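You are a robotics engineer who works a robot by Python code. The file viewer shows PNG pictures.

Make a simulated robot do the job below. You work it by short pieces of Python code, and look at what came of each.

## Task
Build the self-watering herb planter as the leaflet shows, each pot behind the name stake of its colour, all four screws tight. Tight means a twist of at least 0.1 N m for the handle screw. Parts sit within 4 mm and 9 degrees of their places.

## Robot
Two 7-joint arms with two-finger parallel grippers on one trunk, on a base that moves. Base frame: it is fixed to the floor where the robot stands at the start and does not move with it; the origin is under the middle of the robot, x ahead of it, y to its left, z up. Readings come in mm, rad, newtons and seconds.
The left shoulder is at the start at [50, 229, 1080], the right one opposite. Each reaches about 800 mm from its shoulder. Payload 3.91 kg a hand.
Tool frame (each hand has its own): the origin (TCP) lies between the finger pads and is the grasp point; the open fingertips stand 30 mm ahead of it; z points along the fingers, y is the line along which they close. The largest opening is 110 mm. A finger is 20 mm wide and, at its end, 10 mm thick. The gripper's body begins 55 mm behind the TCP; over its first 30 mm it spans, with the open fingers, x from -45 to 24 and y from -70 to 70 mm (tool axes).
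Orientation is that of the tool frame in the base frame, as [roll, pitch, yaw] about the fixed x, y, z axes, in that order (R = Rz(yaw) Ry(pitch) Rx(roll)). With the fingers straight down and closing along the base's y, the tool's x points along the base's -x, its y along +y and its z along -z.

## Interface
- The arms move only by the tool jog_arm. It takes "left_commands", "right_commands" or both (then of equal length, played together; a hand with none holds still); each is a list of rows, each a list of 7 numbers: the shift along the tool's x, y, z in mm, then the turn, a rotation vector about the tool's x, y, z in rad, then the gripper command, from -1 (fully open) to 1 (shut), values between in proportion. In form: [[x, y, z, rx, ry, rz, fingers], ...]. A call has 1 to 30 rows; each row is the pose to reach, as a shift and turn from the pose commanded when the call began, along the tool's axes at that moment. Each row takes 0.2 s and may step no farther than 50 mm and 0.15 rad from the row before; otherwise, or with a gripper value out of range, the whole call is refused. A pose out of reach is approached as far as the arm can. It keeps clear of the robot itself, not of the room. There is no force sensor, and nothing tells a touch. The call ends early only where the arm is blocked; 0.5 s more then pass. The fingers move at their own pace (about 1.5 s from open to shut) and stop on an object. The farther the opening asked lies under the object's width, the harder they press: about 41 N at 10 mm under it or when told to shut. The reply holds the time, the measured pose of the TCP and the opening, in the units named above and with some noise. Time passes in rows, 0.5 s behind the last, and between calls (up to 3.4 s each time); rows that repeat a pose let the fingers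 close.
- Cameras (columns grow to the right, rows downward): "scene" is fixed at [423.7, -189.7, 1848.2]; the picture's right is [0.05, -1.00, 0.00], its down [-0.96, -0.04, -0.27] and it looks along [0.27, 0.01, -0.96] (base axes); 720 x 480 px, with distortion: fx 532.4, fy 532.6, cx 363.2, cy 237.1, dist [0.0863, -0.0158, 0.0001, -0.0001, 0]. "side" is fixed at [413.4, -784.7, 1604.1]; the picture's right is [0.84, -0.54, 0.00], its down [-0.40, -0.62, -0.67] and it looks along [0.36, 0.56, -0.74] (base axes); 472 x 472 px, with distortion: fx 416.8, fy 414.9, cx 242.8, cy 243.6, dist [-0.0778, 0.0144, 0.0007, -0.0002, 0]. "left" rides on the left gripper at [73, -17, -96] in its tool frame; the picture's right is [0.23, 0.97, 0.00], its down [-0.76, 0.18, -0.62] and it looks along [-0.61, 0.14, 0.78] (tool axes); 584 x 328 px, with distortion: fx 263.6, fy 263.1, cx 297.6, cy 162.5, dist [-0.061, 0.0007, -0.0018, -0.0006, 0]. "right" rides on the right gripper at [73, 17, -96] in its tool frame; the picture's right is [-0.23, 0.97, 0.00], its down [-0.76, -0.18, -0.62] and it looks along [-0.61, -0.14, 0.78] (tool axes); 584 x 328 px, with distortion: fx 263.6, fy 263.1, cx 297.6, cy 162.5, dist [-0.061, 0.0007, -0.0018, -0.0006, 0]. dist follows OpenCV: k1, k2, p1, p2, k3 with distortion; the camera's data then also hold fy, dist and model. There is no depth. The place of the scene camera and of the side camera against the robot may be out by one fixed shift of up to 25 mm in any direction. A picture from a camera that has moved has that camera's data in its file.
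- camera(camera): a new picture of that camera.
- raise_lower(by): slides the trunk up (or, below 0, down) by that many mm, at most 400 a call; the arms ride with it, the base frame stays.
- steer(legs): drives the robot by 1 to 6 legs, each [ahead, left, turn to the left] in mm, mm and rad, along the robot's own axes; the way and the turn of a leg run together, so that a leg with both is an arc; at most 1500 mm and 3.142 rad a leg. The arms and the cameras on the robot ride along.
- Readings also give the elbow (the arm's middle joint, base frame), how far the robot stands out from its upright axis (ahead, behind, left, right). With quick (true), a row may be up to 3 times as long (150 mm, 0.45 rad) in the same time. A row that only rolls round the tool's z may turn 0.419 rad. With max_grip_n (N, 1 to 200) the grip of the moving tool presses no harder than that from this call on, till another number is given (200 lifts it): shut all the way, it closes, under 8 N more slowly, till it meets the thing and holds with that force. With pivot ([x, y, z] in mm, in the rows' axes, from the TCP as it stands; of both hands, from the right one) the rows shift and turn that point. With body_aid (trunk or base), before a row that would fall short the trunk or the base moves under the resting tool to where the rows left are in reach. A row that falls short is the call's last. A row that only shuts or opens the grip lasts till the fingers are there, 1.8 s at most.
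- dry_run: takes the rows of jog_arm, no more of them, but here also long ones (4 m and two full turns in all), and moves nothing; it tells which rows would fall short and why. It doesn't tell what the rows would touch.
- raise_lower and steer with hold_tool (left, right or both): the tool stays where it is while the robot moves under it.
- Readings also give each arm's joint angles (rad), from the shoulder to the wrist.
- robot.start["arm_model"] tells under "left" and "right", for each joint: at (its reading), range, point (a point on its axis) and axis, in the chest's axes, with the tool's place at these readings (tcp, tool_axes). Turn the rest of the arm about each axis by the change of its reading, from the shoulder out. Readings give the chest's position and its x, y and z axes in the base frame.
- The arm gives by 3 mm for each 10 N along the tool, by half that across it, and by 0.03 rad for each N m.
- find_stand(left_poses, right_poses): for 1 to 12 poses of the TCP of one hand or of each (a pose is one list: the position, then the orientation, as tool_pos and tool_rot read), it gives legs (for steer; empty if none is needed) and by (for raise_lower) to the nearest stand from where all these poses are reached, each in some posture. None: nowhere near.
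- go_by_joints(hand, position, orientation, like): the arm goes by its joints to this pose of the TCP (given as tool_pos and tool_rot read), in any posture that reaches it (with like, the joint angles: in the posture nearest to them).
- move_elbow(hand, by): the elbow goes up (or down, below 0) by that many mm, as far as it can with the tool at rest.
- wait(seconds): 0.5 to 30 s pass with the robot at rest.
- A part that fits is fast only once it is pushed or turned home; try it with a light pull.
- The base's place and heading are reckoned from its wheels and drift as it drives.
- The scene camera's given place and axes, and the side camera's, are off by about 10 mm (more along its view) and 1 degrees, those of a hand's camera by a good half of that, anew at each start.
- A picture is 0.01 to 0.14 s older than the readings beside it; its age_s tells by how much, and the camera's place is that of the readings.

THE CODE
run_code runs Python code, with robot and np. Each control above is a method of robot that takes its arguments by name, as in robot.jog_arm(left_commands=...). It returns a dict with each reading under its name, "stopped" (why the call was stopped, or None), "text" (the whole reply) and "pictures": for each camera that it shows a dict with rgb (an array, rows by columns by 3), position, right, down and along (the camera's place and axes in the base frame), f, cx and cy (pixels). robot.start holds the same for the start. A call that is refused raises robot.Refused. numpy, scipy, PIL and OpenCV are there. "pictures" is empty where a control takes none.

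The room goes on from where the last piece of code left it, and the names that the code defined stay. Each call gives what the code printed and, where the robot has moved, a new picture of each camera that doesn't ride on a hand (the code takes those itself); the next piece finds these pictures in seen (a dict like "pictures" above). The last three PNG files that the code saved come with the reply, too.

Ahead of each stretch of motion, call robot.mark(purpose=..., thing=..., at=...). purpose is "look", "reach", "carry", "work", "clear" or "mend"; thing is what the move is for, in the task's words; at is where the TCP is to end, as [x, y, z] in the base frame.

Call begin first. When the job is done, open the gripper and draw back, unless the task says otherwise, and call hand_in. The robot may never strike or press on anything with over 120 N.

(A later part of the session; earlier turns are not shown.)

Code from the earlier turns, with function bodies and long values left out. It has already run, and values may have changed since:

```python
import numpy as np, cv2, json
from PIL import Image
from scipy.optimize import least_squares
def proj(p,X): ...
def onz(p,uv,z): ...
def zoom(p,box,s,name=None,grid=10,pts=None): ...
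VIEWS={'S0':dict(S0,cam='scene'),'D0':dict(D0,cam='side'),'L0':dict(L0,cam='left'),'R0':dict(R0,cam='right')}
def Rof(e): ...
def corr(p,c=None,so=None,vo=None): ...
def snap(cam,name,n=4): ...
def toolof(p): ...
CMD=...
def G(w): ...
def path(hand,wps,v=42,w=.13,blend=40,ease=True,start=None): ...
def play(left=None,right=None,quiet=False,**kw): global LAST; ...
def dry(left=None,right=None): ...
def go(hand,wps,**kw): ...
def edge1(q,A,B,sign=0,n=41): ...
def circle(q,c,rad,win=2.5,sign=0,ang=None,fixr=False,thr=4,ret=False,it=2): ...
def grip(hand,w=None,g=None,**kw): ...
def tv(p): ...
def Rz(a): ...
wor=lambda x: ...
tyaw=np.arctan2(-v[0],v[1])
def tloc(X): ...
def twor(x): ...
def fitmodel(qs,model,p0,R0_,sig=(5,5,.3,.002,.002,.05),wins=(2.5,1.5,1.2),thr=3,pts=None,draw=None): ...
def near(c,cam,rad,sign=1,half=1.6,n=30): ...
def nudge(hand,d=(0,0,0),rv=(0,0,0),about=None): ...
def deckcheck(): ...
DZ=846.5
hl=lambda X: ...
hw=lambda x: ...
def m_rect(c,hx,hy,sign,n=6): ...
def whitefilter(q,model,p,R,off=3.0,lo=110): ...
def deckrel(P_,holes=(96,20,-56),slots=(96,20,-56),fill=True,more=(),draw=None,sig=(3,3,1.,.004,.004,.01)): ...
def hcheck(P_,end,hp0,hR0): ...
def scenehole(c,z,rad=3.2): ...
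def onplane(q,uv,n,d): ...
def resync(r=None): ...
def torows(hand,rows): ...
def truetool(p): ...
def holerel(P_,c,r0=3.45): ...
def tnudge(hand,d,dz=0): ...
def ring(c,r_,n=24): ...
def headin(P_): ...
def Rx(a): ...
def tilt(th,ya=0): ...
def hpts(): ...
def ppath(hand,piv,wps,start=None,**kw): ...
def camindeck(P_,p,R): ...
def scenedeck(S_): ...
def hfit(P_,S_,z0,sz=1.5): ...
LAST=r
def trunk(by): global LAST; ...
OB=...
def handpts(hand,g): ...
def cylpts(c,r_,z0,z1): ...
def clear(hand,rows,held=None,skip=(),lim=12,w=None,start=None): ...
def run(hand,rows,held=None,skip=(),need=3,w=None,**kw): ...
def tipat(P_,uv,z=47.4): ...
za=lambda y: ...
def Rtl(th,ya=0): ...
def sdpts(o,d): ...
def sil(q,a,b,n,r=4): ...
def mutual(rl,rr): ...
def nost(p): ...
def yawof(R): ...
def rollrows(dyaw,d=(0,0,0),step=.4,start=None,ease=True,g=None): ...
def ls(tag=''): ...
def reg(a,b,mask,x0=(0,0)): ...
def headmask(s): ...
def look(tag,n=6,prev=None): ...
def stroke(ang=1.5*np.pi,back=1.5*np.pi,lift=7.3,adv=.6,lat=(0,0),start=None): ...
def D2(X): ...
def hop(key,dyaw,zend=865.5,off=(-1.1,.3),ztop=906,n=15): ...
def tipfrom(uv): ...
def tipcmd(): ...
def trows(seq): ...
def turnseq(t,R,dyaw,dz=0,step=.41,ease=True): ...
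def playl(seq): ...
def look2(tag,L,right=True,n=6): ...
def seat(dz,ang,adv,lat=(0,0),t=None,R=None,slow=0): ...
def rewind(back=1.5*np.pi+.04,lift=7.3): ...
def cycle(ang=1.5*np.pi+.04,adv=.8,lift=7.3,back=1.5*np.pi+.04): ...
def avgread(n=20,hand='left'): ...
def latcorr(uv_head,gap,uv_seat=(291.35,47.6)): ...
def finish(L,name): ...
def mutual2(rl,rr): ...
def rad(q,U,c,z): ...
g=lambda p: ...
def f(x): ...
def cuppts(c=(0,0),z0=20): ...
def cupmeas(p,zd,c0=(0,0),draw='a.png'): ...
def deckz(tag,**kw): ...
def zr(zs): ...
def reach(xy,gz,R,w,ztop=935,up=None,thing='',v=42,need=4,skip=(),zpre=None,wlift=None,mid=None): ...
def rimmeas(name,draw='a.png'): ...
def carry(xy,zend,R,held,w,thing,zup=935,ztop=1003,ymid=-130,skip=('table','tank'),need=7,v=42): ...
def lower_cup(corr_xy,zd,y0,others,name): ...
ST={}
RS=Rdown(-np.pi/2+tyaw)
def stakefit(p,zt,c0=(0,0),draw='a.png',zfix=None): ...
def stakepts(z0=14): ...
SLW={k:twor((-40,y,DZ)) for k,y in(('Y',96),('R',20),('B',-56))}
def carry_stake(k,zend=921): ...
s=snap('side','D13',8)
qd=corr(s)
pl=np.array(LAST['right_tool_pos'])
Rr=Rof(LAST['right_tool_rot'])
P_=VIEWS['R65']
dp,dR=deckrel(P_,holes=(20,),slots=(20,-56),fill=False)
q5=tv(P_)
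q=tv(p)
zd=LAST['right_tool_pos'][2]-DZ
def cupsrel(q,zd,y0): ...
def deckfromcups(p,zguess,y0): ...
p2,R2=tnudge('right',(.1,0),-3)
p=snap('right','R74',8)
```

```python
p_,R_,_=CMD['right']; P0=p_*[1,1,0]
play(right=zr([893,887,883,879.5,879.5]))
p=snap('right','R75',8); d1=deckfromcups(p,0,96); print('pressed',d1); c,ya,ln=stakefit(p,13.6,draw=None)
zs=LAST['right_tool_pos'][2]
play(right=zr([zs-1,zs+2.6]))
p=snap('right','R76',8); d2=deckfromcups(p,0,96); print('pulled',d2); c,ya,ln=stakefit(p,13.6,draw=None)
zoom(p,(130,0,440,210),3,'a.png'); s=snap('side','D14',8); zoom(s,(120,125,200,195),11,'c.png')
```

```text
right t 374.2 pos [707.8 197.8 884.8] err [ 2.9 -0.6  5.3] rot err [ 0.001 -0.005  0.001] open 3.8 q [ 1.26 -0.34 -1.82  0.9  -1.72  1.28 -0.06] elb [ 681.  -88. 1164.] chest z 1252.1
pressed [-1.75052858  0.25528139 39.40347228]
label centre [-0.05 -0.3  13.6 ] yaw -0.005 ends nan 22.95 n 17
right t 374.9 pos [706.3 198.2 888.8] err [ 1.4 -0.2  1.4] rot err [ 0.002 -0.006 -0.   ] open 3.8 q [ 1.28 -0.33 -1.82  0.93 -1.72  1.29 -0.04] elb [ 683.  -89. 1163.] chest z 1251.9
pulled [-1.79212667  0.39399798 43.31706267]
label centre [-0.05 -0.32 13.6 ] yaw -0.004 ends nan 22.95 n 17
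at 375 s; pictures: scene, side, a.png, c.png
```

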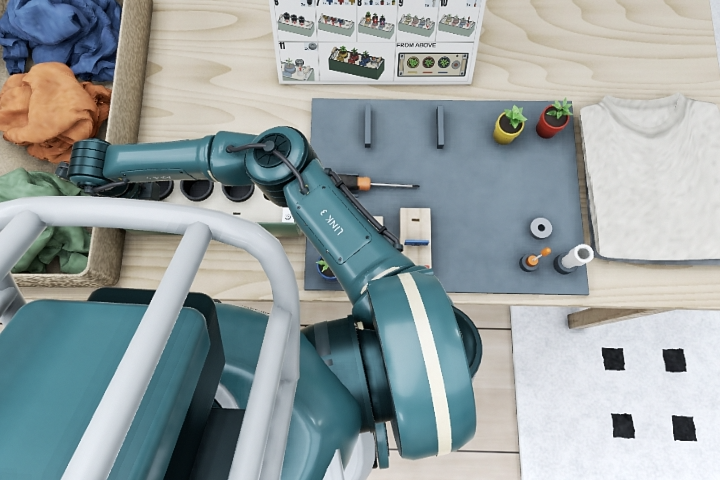

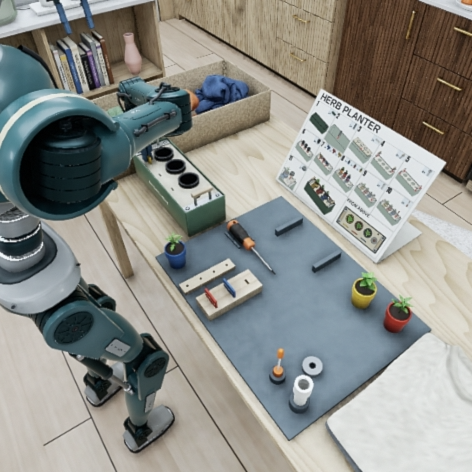

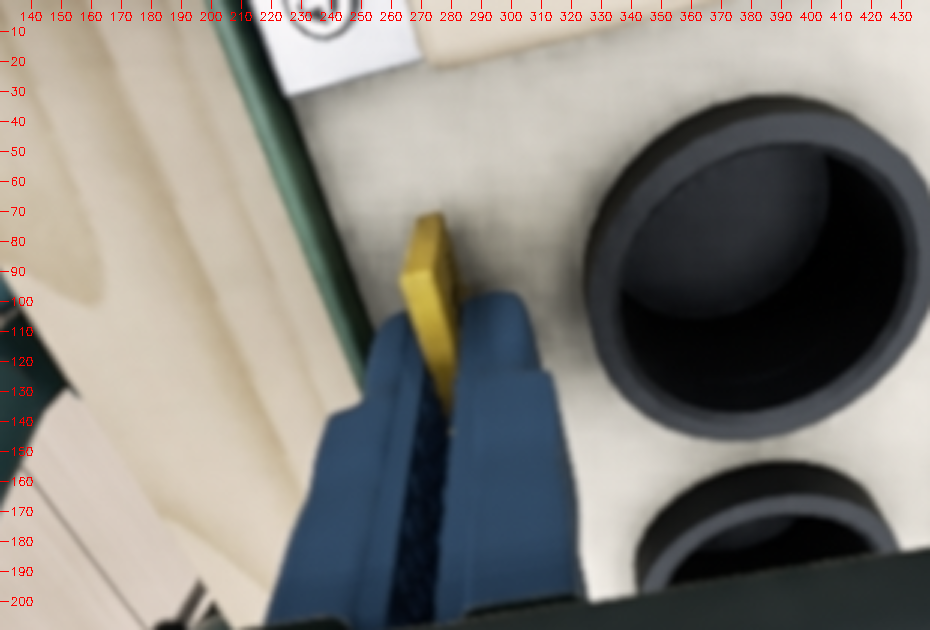

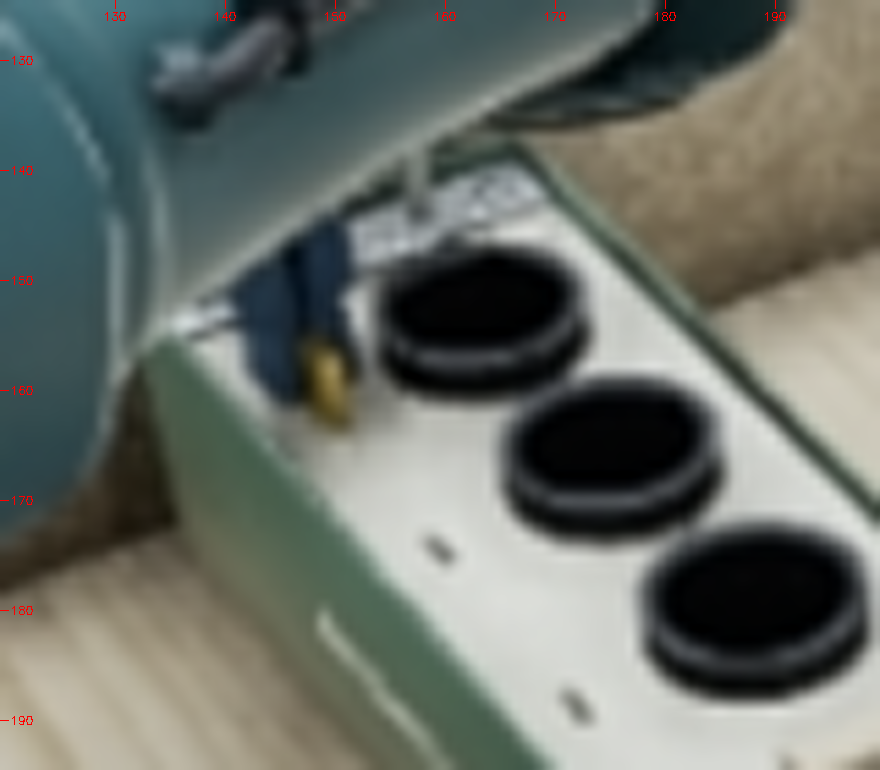

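```python
play(right=zr([895,900,900,893,886,880,874.5,874.5]))
p=snap('right','R77',8); d1=deckfromcups(p,0,96); print('pressed',d1); c,ya,ln=stakefit(p,13.6,draw=None)
zs=LAST['right_tool_pos'][2]
play(right=zr([zs-3,zs+1.6]))
p=snap('right','R78',8); d2=deckfromcups(p,0,96); print('pulled',d2); c,ya,ln=stakefit(p,13.6,draw=None)
```

```text
right t 376.7 pos [707.7 198.8 885.6] err [ 2.8  0.4 11.1] rot err [ 0.001 -0.007  0.002] open 3.8 q [ 1.26 -0.34 -1.82  0.91 -1.72  1.28 -0.05] elb [ 679.  -90. 1159.] chest z 1252.3
pressed [-0.80455598  0.1328768  38.29980207]
label centre [-0.02 -0.3  13.6 ] yaw -0.006 ends nan 22.98 n 17
right t 377.5 pos [707.2 198.3 887.5] err [ 2.3 -0.1  0.3] rot err [ 0.    -0.004  0.002] open 3.8 q [ 1.28 -0.33 -1.82  0.92 -1.72  1.29 -0.04] elb [ 685.  -93. 1165.] chest z 1251.3
pulled [-1.43794484  0.21246116 42.56249455]
label centre [-1.00e-02 -3.30e-01  1.36e+01] yaw -0.005 ends nan 22.99 n 17
at 377 s; pictures: scene, side
```

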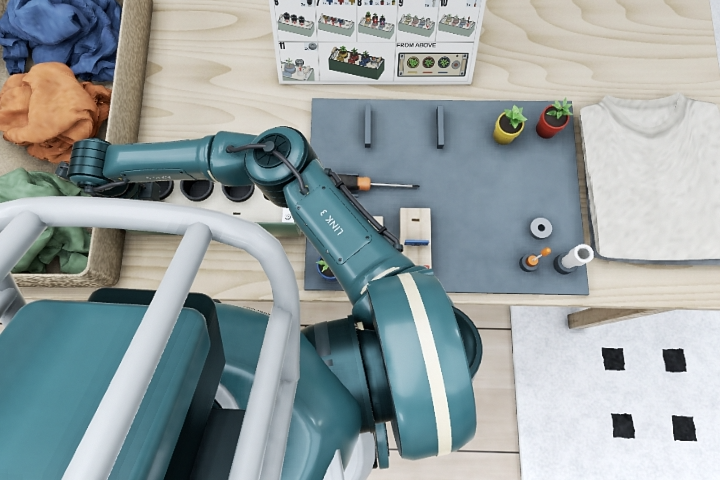

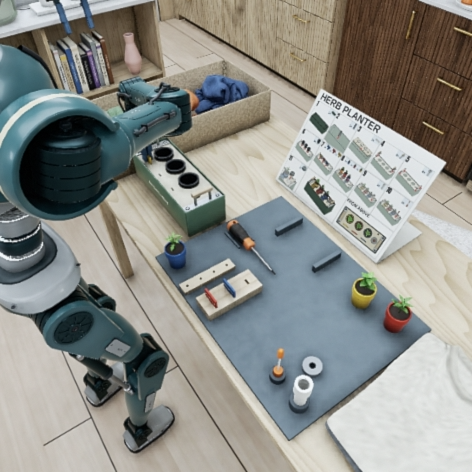

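```python
robot.mark(purpose='clear',thing='yellow name stake',at=list(map(float,P0+[0,0,883.5])))
play(right=zr([883.3]),quiet=True); grip('right',17)
p=snap('right','R79',8); c,ya,ln=stakefit(p,13.6); print(deckfromcups(p,0,96))
OB['stY']=('b',SLW['Y'],tyaw,(2.5,23),872)
OB['stB']=('b',ST['B'],.035,(2.5,23),815); OB['stR']=('b',ST['R'],.035,(2.5,23),815)
p_,R_,g_=CMD['right']; s=ST['R']+[-2,.2,0]
rows=path('right',[([p_[0],p_[1],940],R_,g_),([690,-100,938],RS,G(20)),([s[0],s[1],878],RS,G(20)),([s[0],s[1],829],RS,G(20))],v=[26,45,42,16],blend=24)
clear('right',rows); dry(right=rows)
```

```text
right t 378.6 pos [708.2 197.4 884.3] err [ 3.3 -1.   1. ] rot err [ 0.005 -0.008 -0.   ] open 17.3 q [ 1.27 -0.33 -1.82  0.92 -1.72  1.28 -0.04] elb [ 683.  -90. 1161.] chest z 1251.5
label centre [-0.6  -1.38 13.6 ] yaw -0.002 ends -23.85 22.66 n 21
[-0.60125339 -1.02368695 37.8987601 ]
  clearance right {'tank': (9.6, 0), 'kblock': (9.0, 18), 'stR': (5.4, 16), 'rimF': (2.1, 0), 'cupH1': (7.1, 0), 'stY': (2.4, 0)} rows 19
DRY every row is in reach
at 379 s; pictures: scene, side, a.png
```

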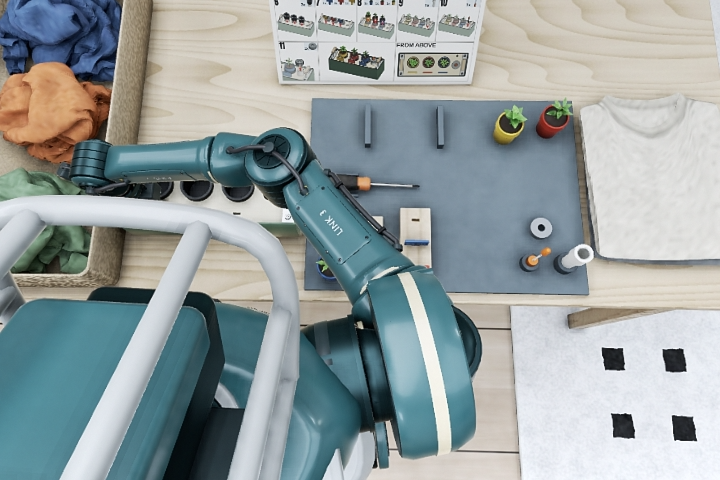

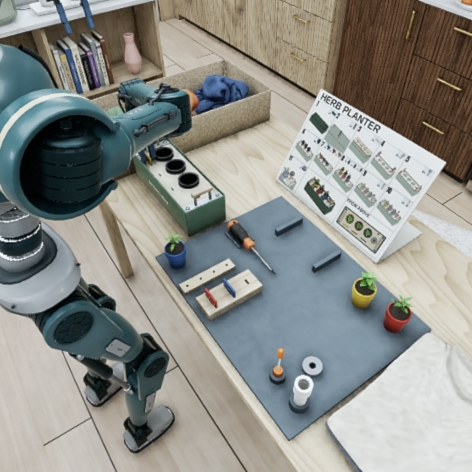

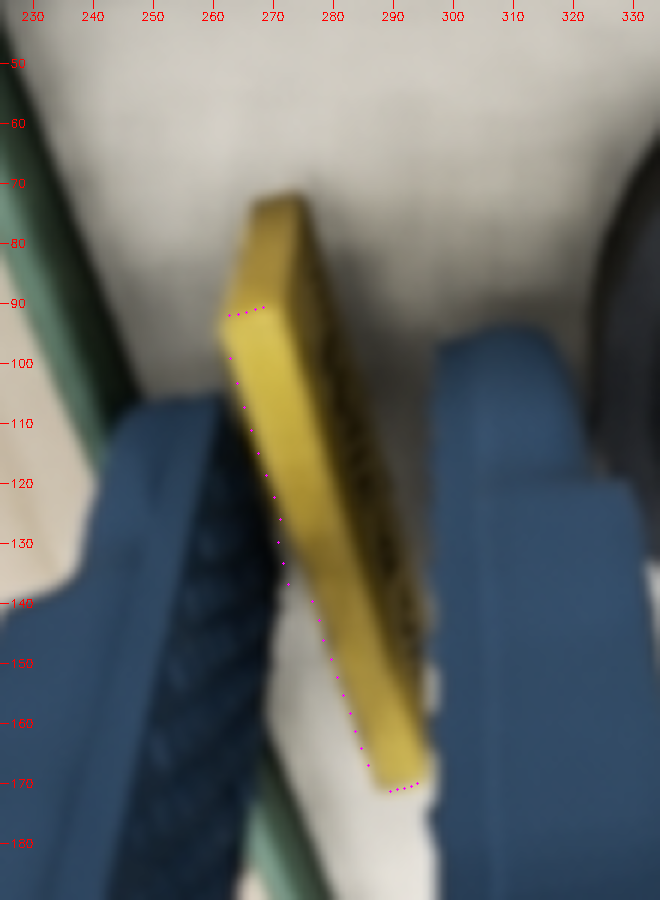

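```python
rows=path('right',[([p_[0],p_[1],940],R_,g_),([690,-100,938],RS,G(24)),([s[0],s[1],884],RS,G(24)),([s[0],s[1],829],RS,G(24))],v=[26,45,42,15],blend=22)
robot.mark(purpose='reach',thing='red name stake',at=list(map(float,rows[-1][0])))
run('right',rows,need=2)
p=snap('right','R80',8); c,ya,ln=stakefit(p,LAST['right_tool_pos'][2]-815)
```

```text
clearance right {'tank': (9.7, 0), 'kblock': (9.0, 18), 'stR': (7.4, 16), 'rimF': (2.2, 0), 'cupH1': (7.1, 0), 'stY': (2.4, 0)} rows 19
right t 382.9 pos [ 631.7 -301.3  832.1] err [ 1.2 -0.8  3.1] rot err [ 0.    -0.001  0.004] open 23.6 q [ 1.16  1.31 -2.14  2.25 -2.39  0.96 -0.11] elb [ 599. -538. 1205.] chest z 1253.3
label centre [-0.78 -1.97 17.1 ] yaw 0.009 ends -24.27 22.7 n 21
at 383 s; pictures: scene, side, a.png
```

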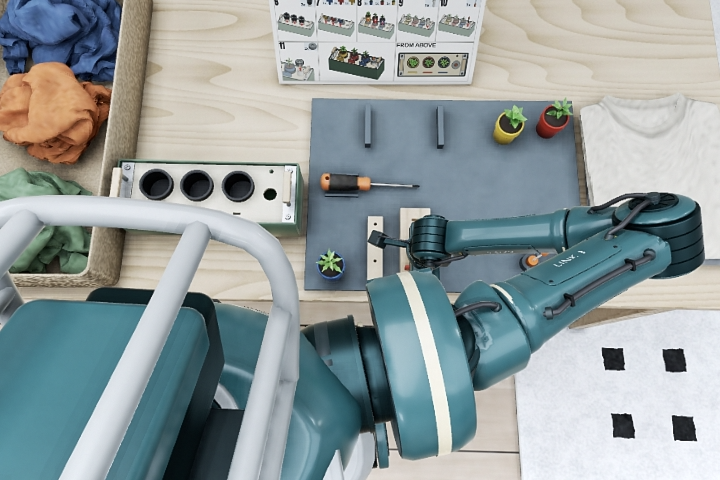

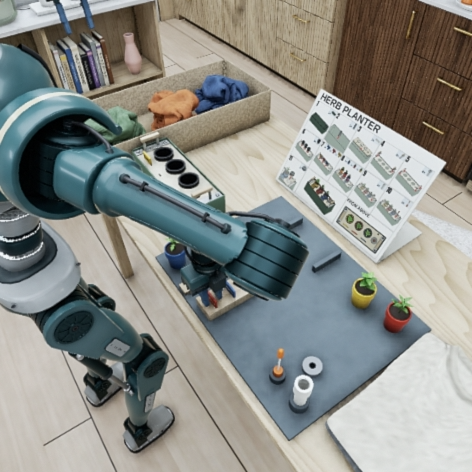

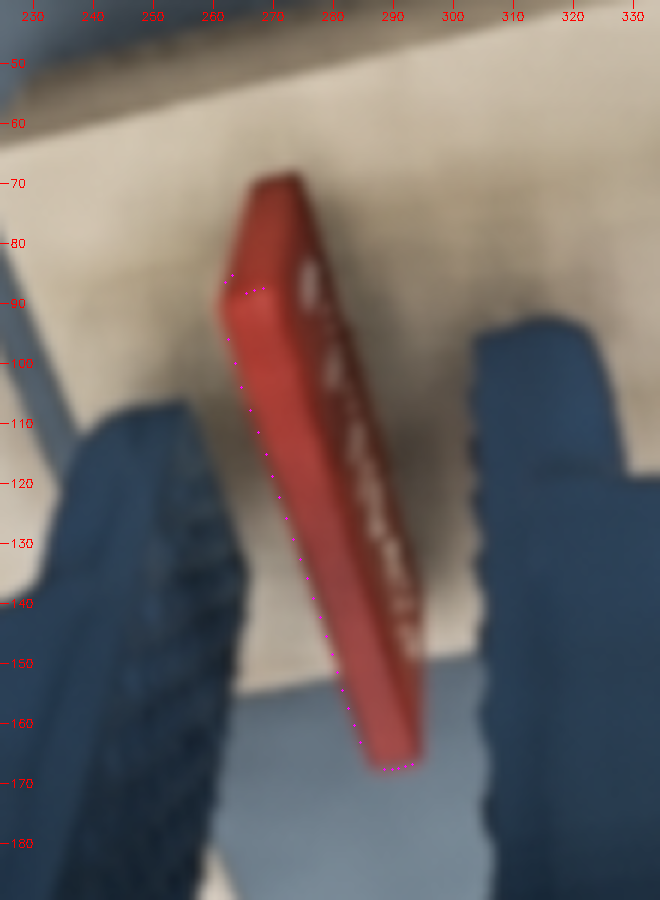

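```python
p2,R2=tnudge('right',(-.3,-1.6),-2.3)
play(right=[(p2,R2,G(16))],quiet=True); grip('right',g=1.0,max_grip_n=200)
assert 2<LAST['right_opening']<6.5
OB.pop('stR')
def carry_stake(k,zend=914,off=(-2.6,.3)):
    p_,R_,_=CMD['right']; s=SLW[k]+[off[0],off[1],0]
    rows=path('right',[([p_[0],p_[1],p_[2]+32],R_),([p_[0]+8,p_[1]+10,p_[2]+62],R_),([692,-150,955],RS),([s[0],-60,968],RS),([s[0],s[1],962],RS),([s[0],s[1],zend],RS)],v=[16,30,42,42,42,20],blend=22)
    robot.mark(purpose='carry',thing={'Y':'yellow','R':'red','B':'blue'}[k]+' name stake',at=list(map(float,rows[-1][0])))
    return run('right',rows,held=stakepts(),w=5,skip=('table','kblock','tank'),need=6)
carry_stake('R')
def slotlook(name,y0):
    p=snap('right',name,10); q=tv(p); zd=LAST['right_tool_pos'][2]-DZ
    d=deckfromcups(p,0,y0); print('slot by cups',np.round(d,2),'zd',zd); stakefit(p,13.6,draw=None)
    zoom(p,(262,60,305,108),20,'a.png',grid=5,pts=proj(q,[(i*7.05,.15+j*2.05,zd) for i in(1,0,-1) for j in(1,-1)])); return p,q,zd
p,q,zd=slotlook('R81',20)
```

```text
right t 384.4 pos [ 631.8 -300.7  828.3] err [2.9 0.1 1.6] rot err [ 0.    -0.001  0.002] open 3.8 q [ 1.14  1.3  -2.14  2.25 -2.4   0.96 -0.09] elb [ 605. -537. 1204.] chest z 1253.3
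  clearance right {} rows 17
right t 388.2 pos [709.4 121.5 915.7] err [ 1.3 -0.4  1.7] rot err [ 0.    -0.001  0.002] open 3.8 q [ 1.32 -0.03 -1.77  1.38 -1.78  1.35  0.1 ] elb [ 730. -170. 1174.] chest z 1256.1
slot by cups [ 1.61 -0.66 68.52] zd 69.20000000000005
label centre [ 0.39 -0.4  13.6 ] yaw -0.039 ends nan 23.39 n 16
at 388 s; pictures: scene, side, a.png
```

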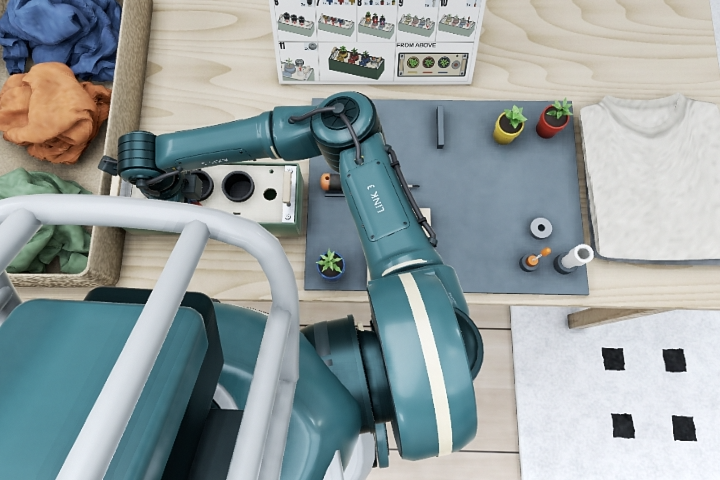

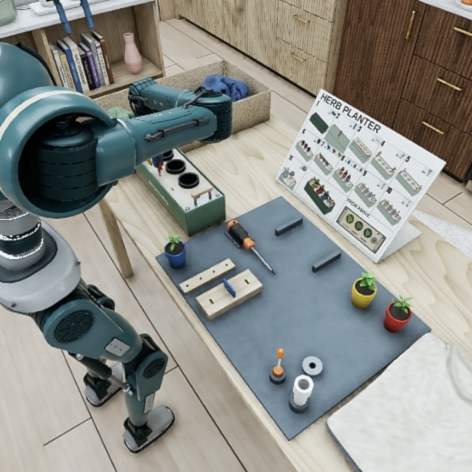

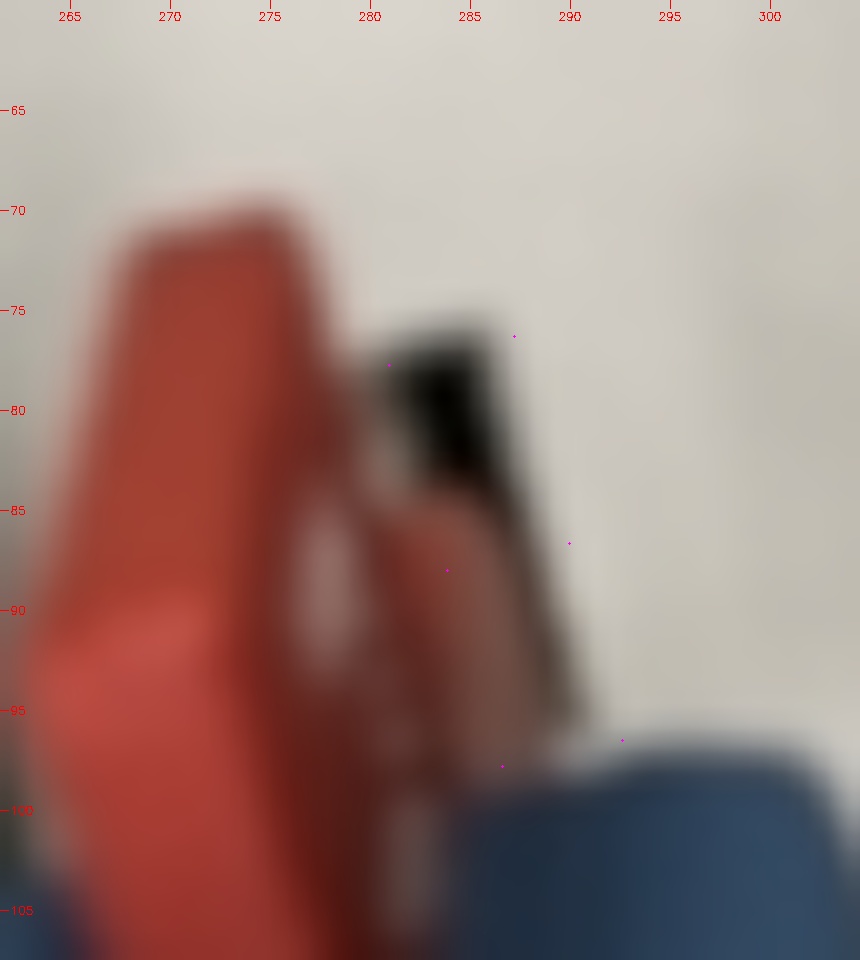

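```python
def put_stake(k,y0,corr_xy,zd):
    nm={'Y':'yellow','R':'red','B':'blue'}[k]+' name stake'
    p2,R2=tnudge('right',corr_xy,-(zd-64.5)); 
    robot.mark(purpose='carry',thing=nm,at=list(map(float,p2+[0,0,-27])))
    play(right=[(p2,R2,1.),(p2+[0,0,-3.5],R2,1.),(p2+[0,0,-7],R2,1.),(p2+[0,0,-10.5],R2,1.)])
    p=snap('right','tmp',6); d=deckfromcups(p,0,y0); e=LAST['right_tool_pos'][2]-CMD['right'][0][2]; print('in',np.round(d,2),e); stakefit(p,13.6,draw=None)
    zoom(p,(255,62,305,112),14,'b.png',grid=5)
    if d[2]>57 or e>3.5: print('NOT FREE'); return False
    p2,R2=tnudge('right',(0,0),-(d[2]-38.7)-3.5); go('right',[(p2,R2)],v=8)
    p=snap('right','tmp',6); d=deckfromcups(p,0,y0); print('seated',np.round(d,2)); stakefit(p,13.6,draw=None)
    if d[2]>40.8: print('NOT DOWN'); return False
    robot.mark(purpose='clear',thing=nm,at=list(map(float,p2+[0,0,3])))
    play(right=[(p2+[0,0,3],R2,1.),(p2+[0,0,3],R2,G(17))])
    p=snap('right','st'+k,8); stakefit(p,13.6); print(np.round(deckfromcups(p,0,y0),2)); OB['st'+k]=('b',SLW[k],tyaw,(2.5,23),872)
    return True
ok=put_stake('R',20,(-.1,-.4),zd)
```

```text
right t 389.3 pos [711.  121.8 899.8] err [ 3.3 -0.   1. ] rot err [-0.004  0.     0.003] open 3.8 q [ 1.3  -0.04 -1.78  1.34 -1.8   1.32  0.09] elb [ 727. -169. 1167.] chest z 1256.1
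in [ 1.07 -0.63 53.34] 1.0
label centre [ 0.12 -1.11 13.6 ] yaw 0.027 ends nan 23.12 n 19
right t 390.3 pos [709.8 121.6 883.1] err [ 2.1 -0.2  2.4] rot err [0.001 0.001 0.003] open 3.8 q [ 1.27 -0.05 -1.8   1.31 -1.82  1.3   0.08] elb [ 722. -168. 1160.] chest z 1256.3
seated [ 0.8  -0.2  37.68]
label centre [-0.08 -1.71 13.6 ] yaw 0.056 ends nan 22.92 n 20
right t 391.0 pos [710.2 123.5 882. ] err [ 2.5  1.7 -1.7] rot err [-0.003 -0.003  0.003] open 16.4 q [ 1.27 -0.05 -1.8   1.32 -1.82  1.3   0.09] elb [ 726. -162. 1161.] chest z 1256.1
label centre [-0.86 -0.96 13.6 ] yaw -0.007 ends -24.07 22.35 n 21
[-0.12 -0.58 38.05]
at 391 s; pictures: scene, side, b.png, a.png
```

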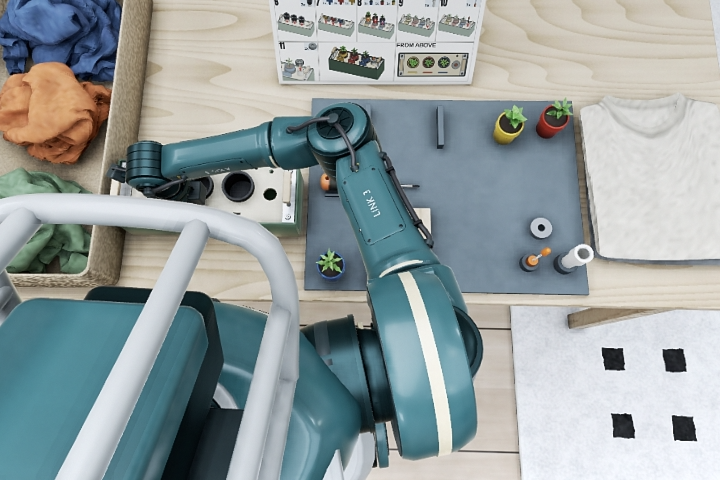

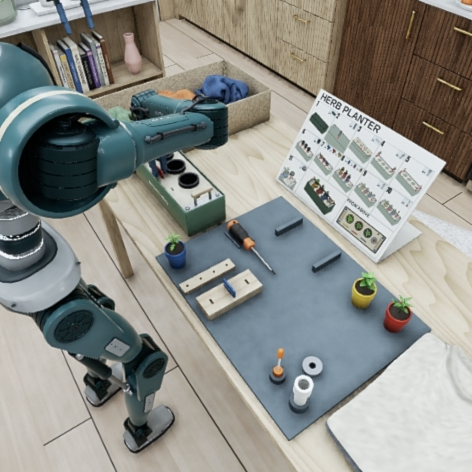

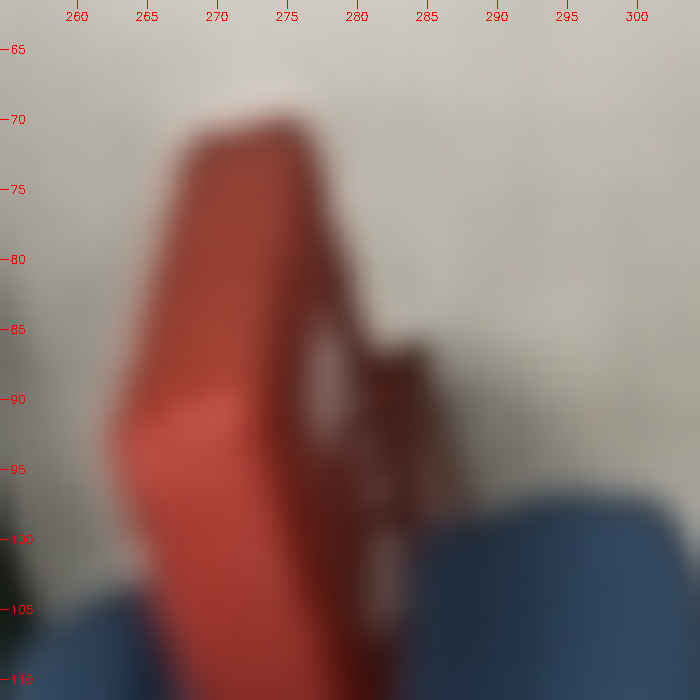

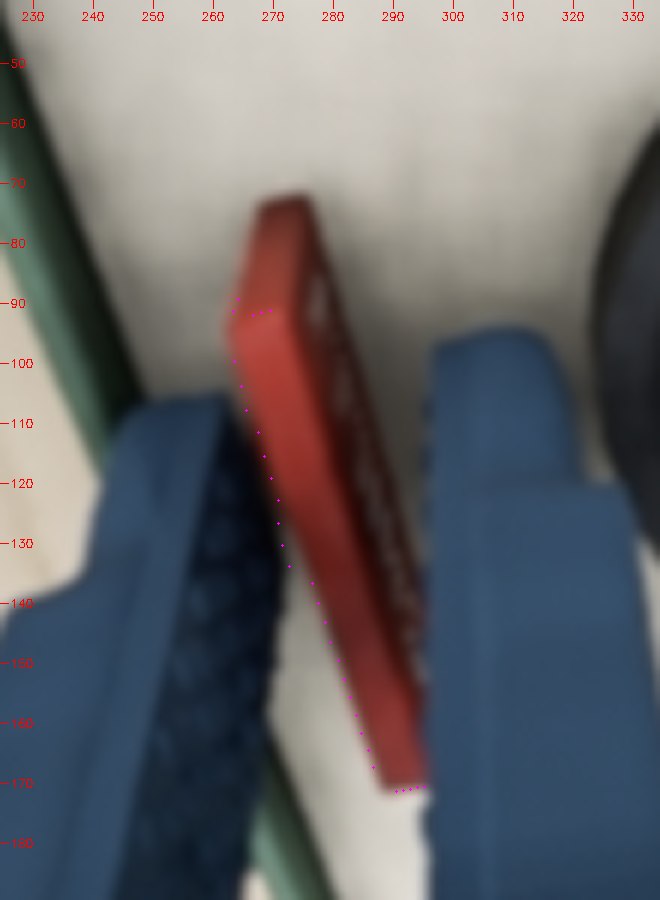

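```python
p_,R_,g_=CMD['right']; s=ST['B']+[-3,0,0]
rows=path('right',[([p_[0],p_[1],940],R_,g_),([696,-100,938],RS,G(22)),([s[0],s[1],884],RS,G(22)),([s[0],s[1],828],RS,G(22))],v=[26,45,42,15],blend=22)
robot.mark(purpose='reach',thing='blue name stake',at=list(map(float,rows[-1][0])))
run('right',rows,need=2)
p=snap('right','R82',8); zt=LAST['right_tool_pos'][2]-815; c,ya,ln=stakefit(p,zt)
zt2=zt-(ln-46.6)/46.6*110; print(zt,zt2); c,ya,ln=stakefit(p,zt2)
```

```text
clearance right {'tank': (10.1, 0), 'kblock': (8.0, 16), 'stB': (5.4, 14), 'rimF': (2.6, 0), 'cupH2': (6.5, 0), 'stR': (3.0, 0)} rows 17
right t 394.8 pos [ 681.6 -301.5  827.5] err [ 2.4 -2.2 -0.5] rot err [ 0.001 -0.001  0.003] open 21.9 q [ 1.22  1.25 -2.1   2.11 -2.22  0.93 -0.24] elb [ 621. -525. 1212.] chest z 1256.6
label centre [ 1.62 -0.56 12.5 ] yaw 0.011 ends -21.5 24.74 n 21
12.5 13.363274482378326
label centre [ 1.1  -0.77 13.36] yaw 0.011 ends -22.2 24.4 n 21
at 395 s; pictures: scene, side, a.png
```

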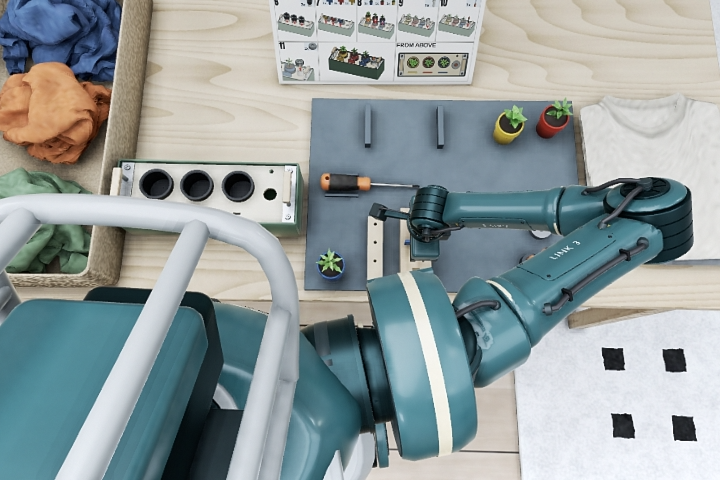

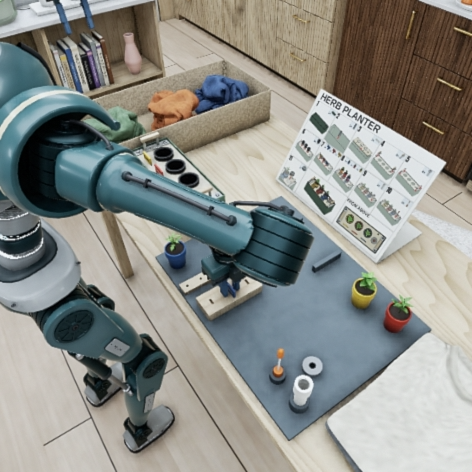

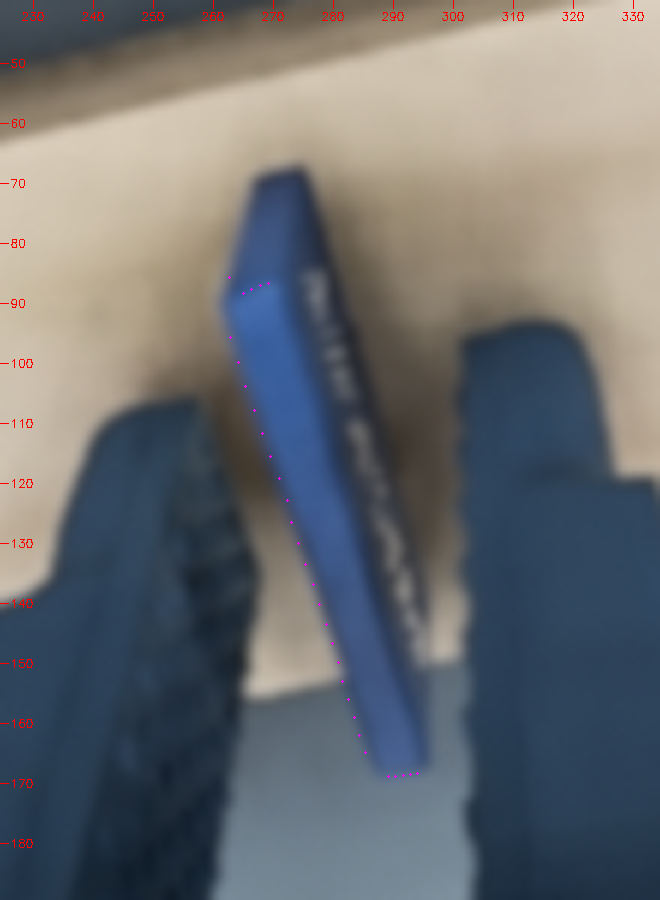

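```python
p2,R2=tnudge('right',(1.0,-.5),0)
play(right=[(p2,R2,G(15))],quiet=True); grip('right',g=1.0,max_grip_n=200)
assert 2<LAST['right_opening']<6.5
OB.pop('stB')
carry_stake('B',zend=913,off=(-2.9,.2))
p,q,zd=slotlook('R83',-56)
```

```text
right t 396.4 pos [ 681.1 -299.7  830.2] err [ 2.4 -1.4  2.2] rot err [ 0.001 -0.001  0.003] open 3.8 q [ 1.22  1.25 -2.1   2.12 -2.22  0.94 -0.23] elb [ 618. -526. 1205.] chest z 1256.6
  clearance right {} rows 15
right t 399.8 pos [712.9  45.5 913.7] err [ 2.9 -0.4  0.7] rot err [ 0.001 -0.001  0.003] open 3.8 q [ 1.36  0.21 -1.81  1.67 -1.81  1.32  0.16] elb [ 749. -239. 1184.] chest z 1250.2
slot by cups [-0.81 -0.73 68.13] zd 67.20000000000005
label centre [-0.2 -0.7 13.6] yaw 0.023 ends nan 22.8 n 16
at 400 s; pictures: scene, side, a.png
```

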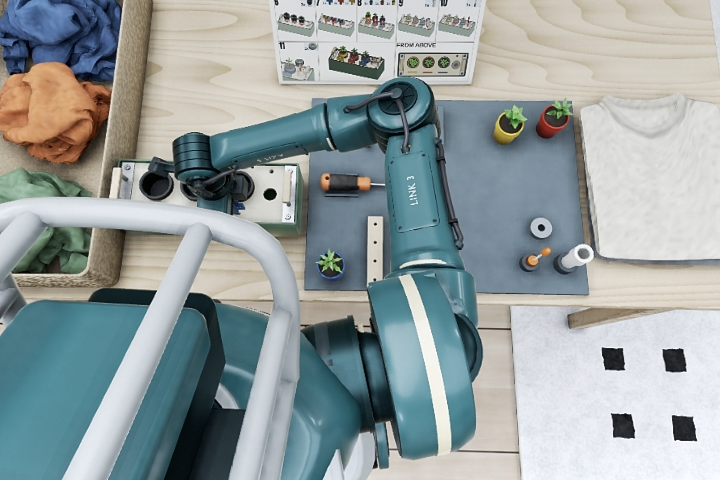

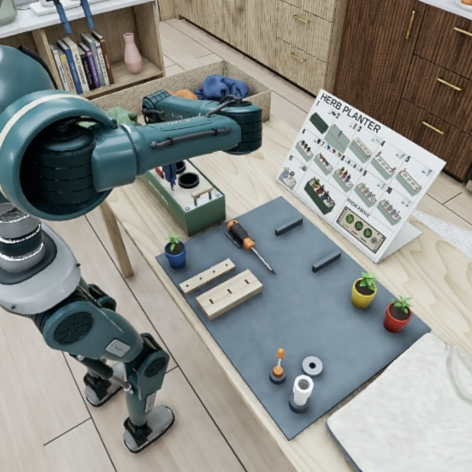

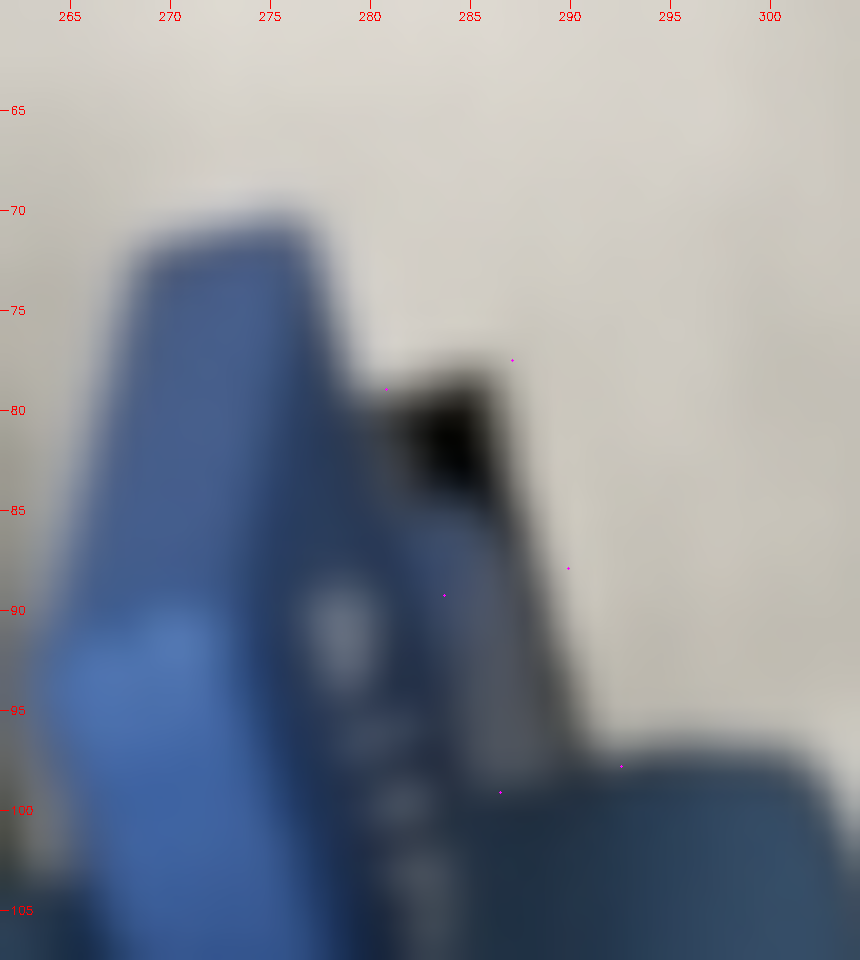

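```python
ok=put_stake('B',-56,(-.1,-.55),67.6)
sd_=snap('side','D15',10); sc=snap('scene','S15',10)
Image.fromarray(np.hstack([zoom(sd_,(155,225,195,275),14,grid=10),zoom(sd_,(345,265,420,340),int(700/75)+0,grid=10)[:700] if False else cv2.resize(zoom(sd_,(345,265,420,340),10),(700,700))])).save('b.png')
Image.fromarray(np.hstack([zoom(sc,(308,240,352,290),12),zoom(sc,(488,92,580,150),int(10))[:580] if False else cv2.copyMakeBorder(zoom(sc,(488,92,580,150),10),0,20,0,0,cv2.BORDER_CONSTANT)])).save('c.png')
```

```text
right t 400.9 pos [711.7  46.6 900.8] err [2.3 0.8 1.4] rot err [ 0.001 -0.002  0.003] open 3.8 q [ 1.34  0.2  -1.82  1.65 -1.83  1.3   0.16] elb [ 745. -242. 1176.] chest z 1250.2
in [-0.13 -0.13 54.75] 1.3999999999999773
label centre [-0.18 -0.49 13.6 ] yaw 0.006 ends nan 22.82 n 16
right t 401.9 pos [712.9  46.9 884.4] err [3.5 1.1 4.5] rot err [-0.001 -0.003  0.004] open 3.8 q [ 1.31  0.19 -1.84  1.62 -1.85  1.27  0.15] elb [ 743. -236. 1166.] chest z 1250.3
seated [-0.44 -0.07 38.01]
label centre [-0.22 -0.14 13.6 ] yaw -0.015 ends nan 22.78 n 16
right t 402.6 pos [712.8  46.1 883.6] err [3.4 0.3 0.7] rot err [-0.001 -0.006  0.003] open 16.7 q [ 1.31  0.19 -1.84  1.62 -1.86  1.27  0.16] elb [ 743. -236. 1166.] chest z 1250.1
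label centre [-0.91 -1.16 13.6 ] yaw -0.007 ends -24.31 22.49 n 21
[-0.22 -0.66 36.59]
at 403 s; pictures: scene, side, a.png, b.png, c.png
```

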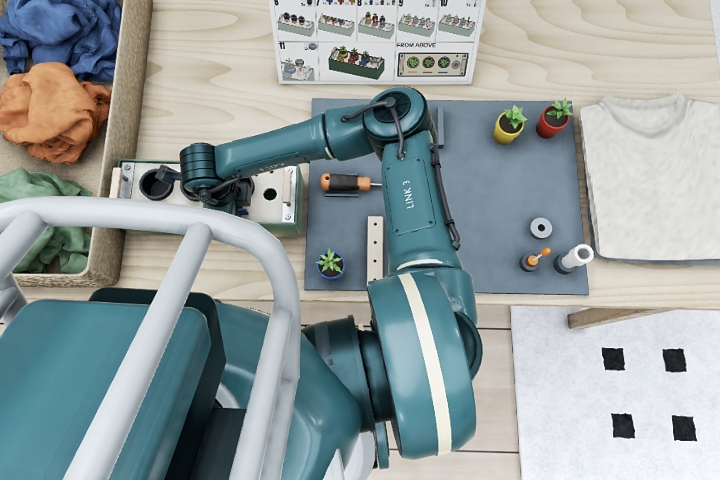

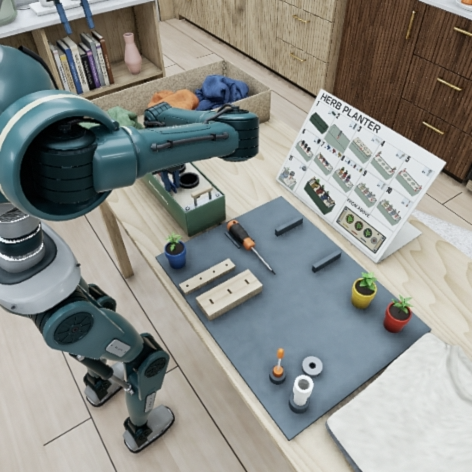

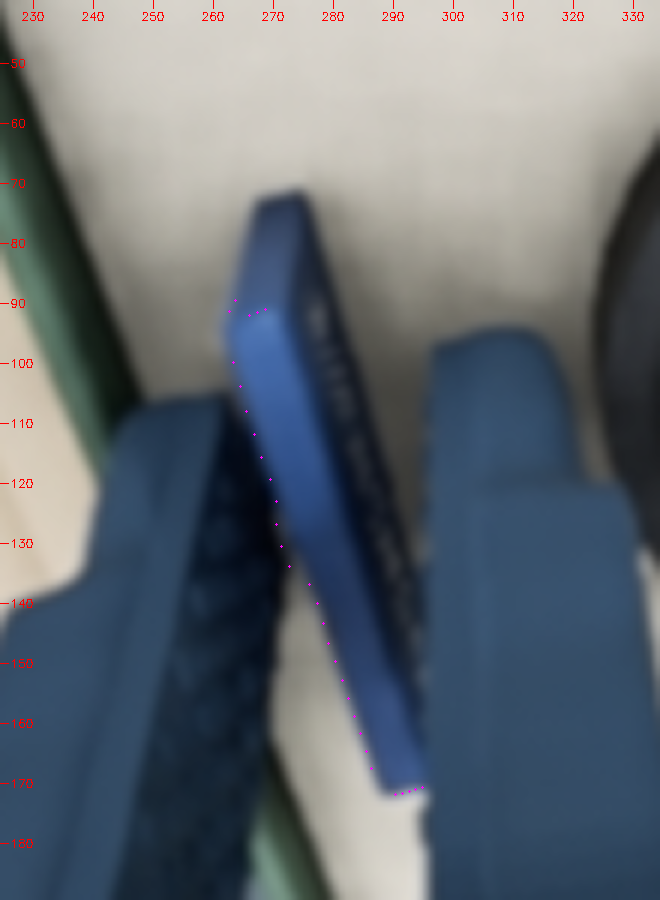

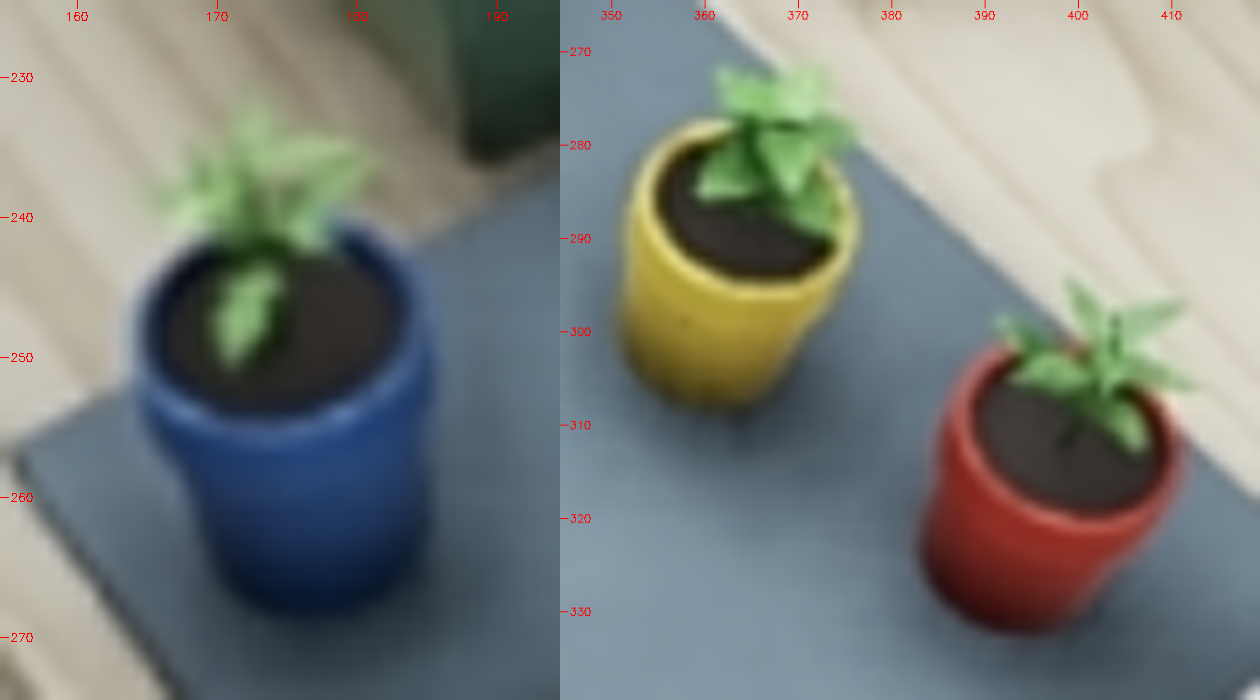

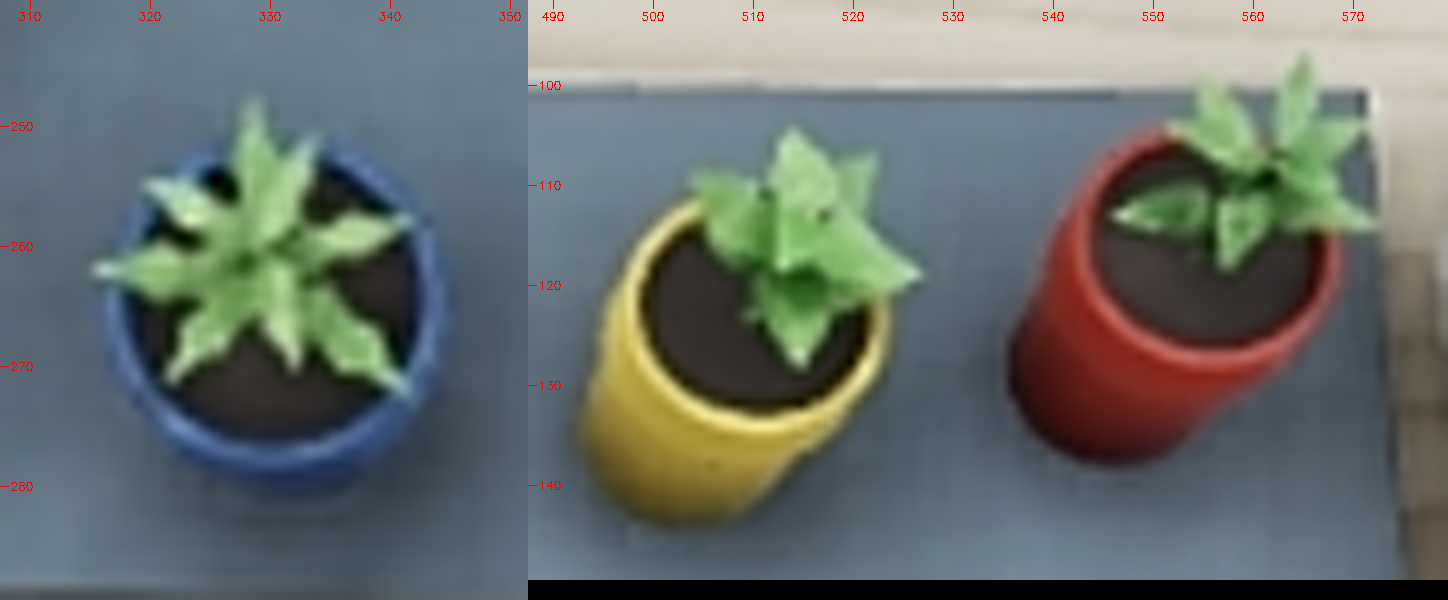

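```python
qs,qd=corr(sc),corr(sd_)
POT={}
for k,c0 in(('B',(627,-135)),('Y',(937,-481)),('R',(954,-570))):
    out=[]
    for q_,ang in((qs,np.linspace(1.3,5.0,50)),(qd,np.linspace(2.2,6.0,50))):
        c_,r_,m,n,U=circle(q_,(c0[0],c0[1],826),23.5,win=4,sign=0,ang=ang,ret=True,it=3); out.append((q_,U)); print(k,np.round(c_,1),round(r_,1),round(m,2),n)
    s=least_squares(lambda x:np.concatenate([rad(q_,U,x[:2],x[2])-x[3] for q_,U in out]),[c0[0],c0[1],826,24],loss='cauchy',f_scale=.4); print('  ->',np.round(s.x,1)); POT[k]=s.x
pts=lambda q_:np.vstack([proj(q_,ring((POT[k][0],POT[k][1],z),r_,30)) for k in POT for z,r_ in((POT[k][2],27),(764.5,22))])
Image.fromarray(np.hstack([zoom(sd_,(155,225,195,275),14,pts=pts(qd)),zoom(sd_,(345,265,420,335),10,pts=pts(qd))])).save('b.png')
Image.fromarray(np.hstack([zoom(sc,(308,240,352,290),12,pts=pts(qs)),zoom(sc,(488,90,580,150),10,pts=pts(qs))])).save('c.png')
zoom(VIEWS['ho5'],(325,62,370,125),14,'a.png')
```

```text
B [ 626.1 -135.9  826. ] 23.4 0.14 50
B [ 625.9 -134.2  826. ] 23.7 0.12 50
  -> [ 625.5 -135.9  827.6   23.4]
Y [ 934.1 -481.9  826. ] 23.3 0.12 50
Y [ 934.2 -481.4  826. ] 22.9 0.13 50
  -> [ 933.5 -481.6  827.2   23.1]
R [ 951.5 -572.1  826. ] 23.4 0.13 50
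R [ 952.3 -571.4  826. ] 23.5 0.13 50
  -> [ 951.2 -571.7  827.4   23.5]
at 403 s; pictures: b.png, c.png, a.png
```

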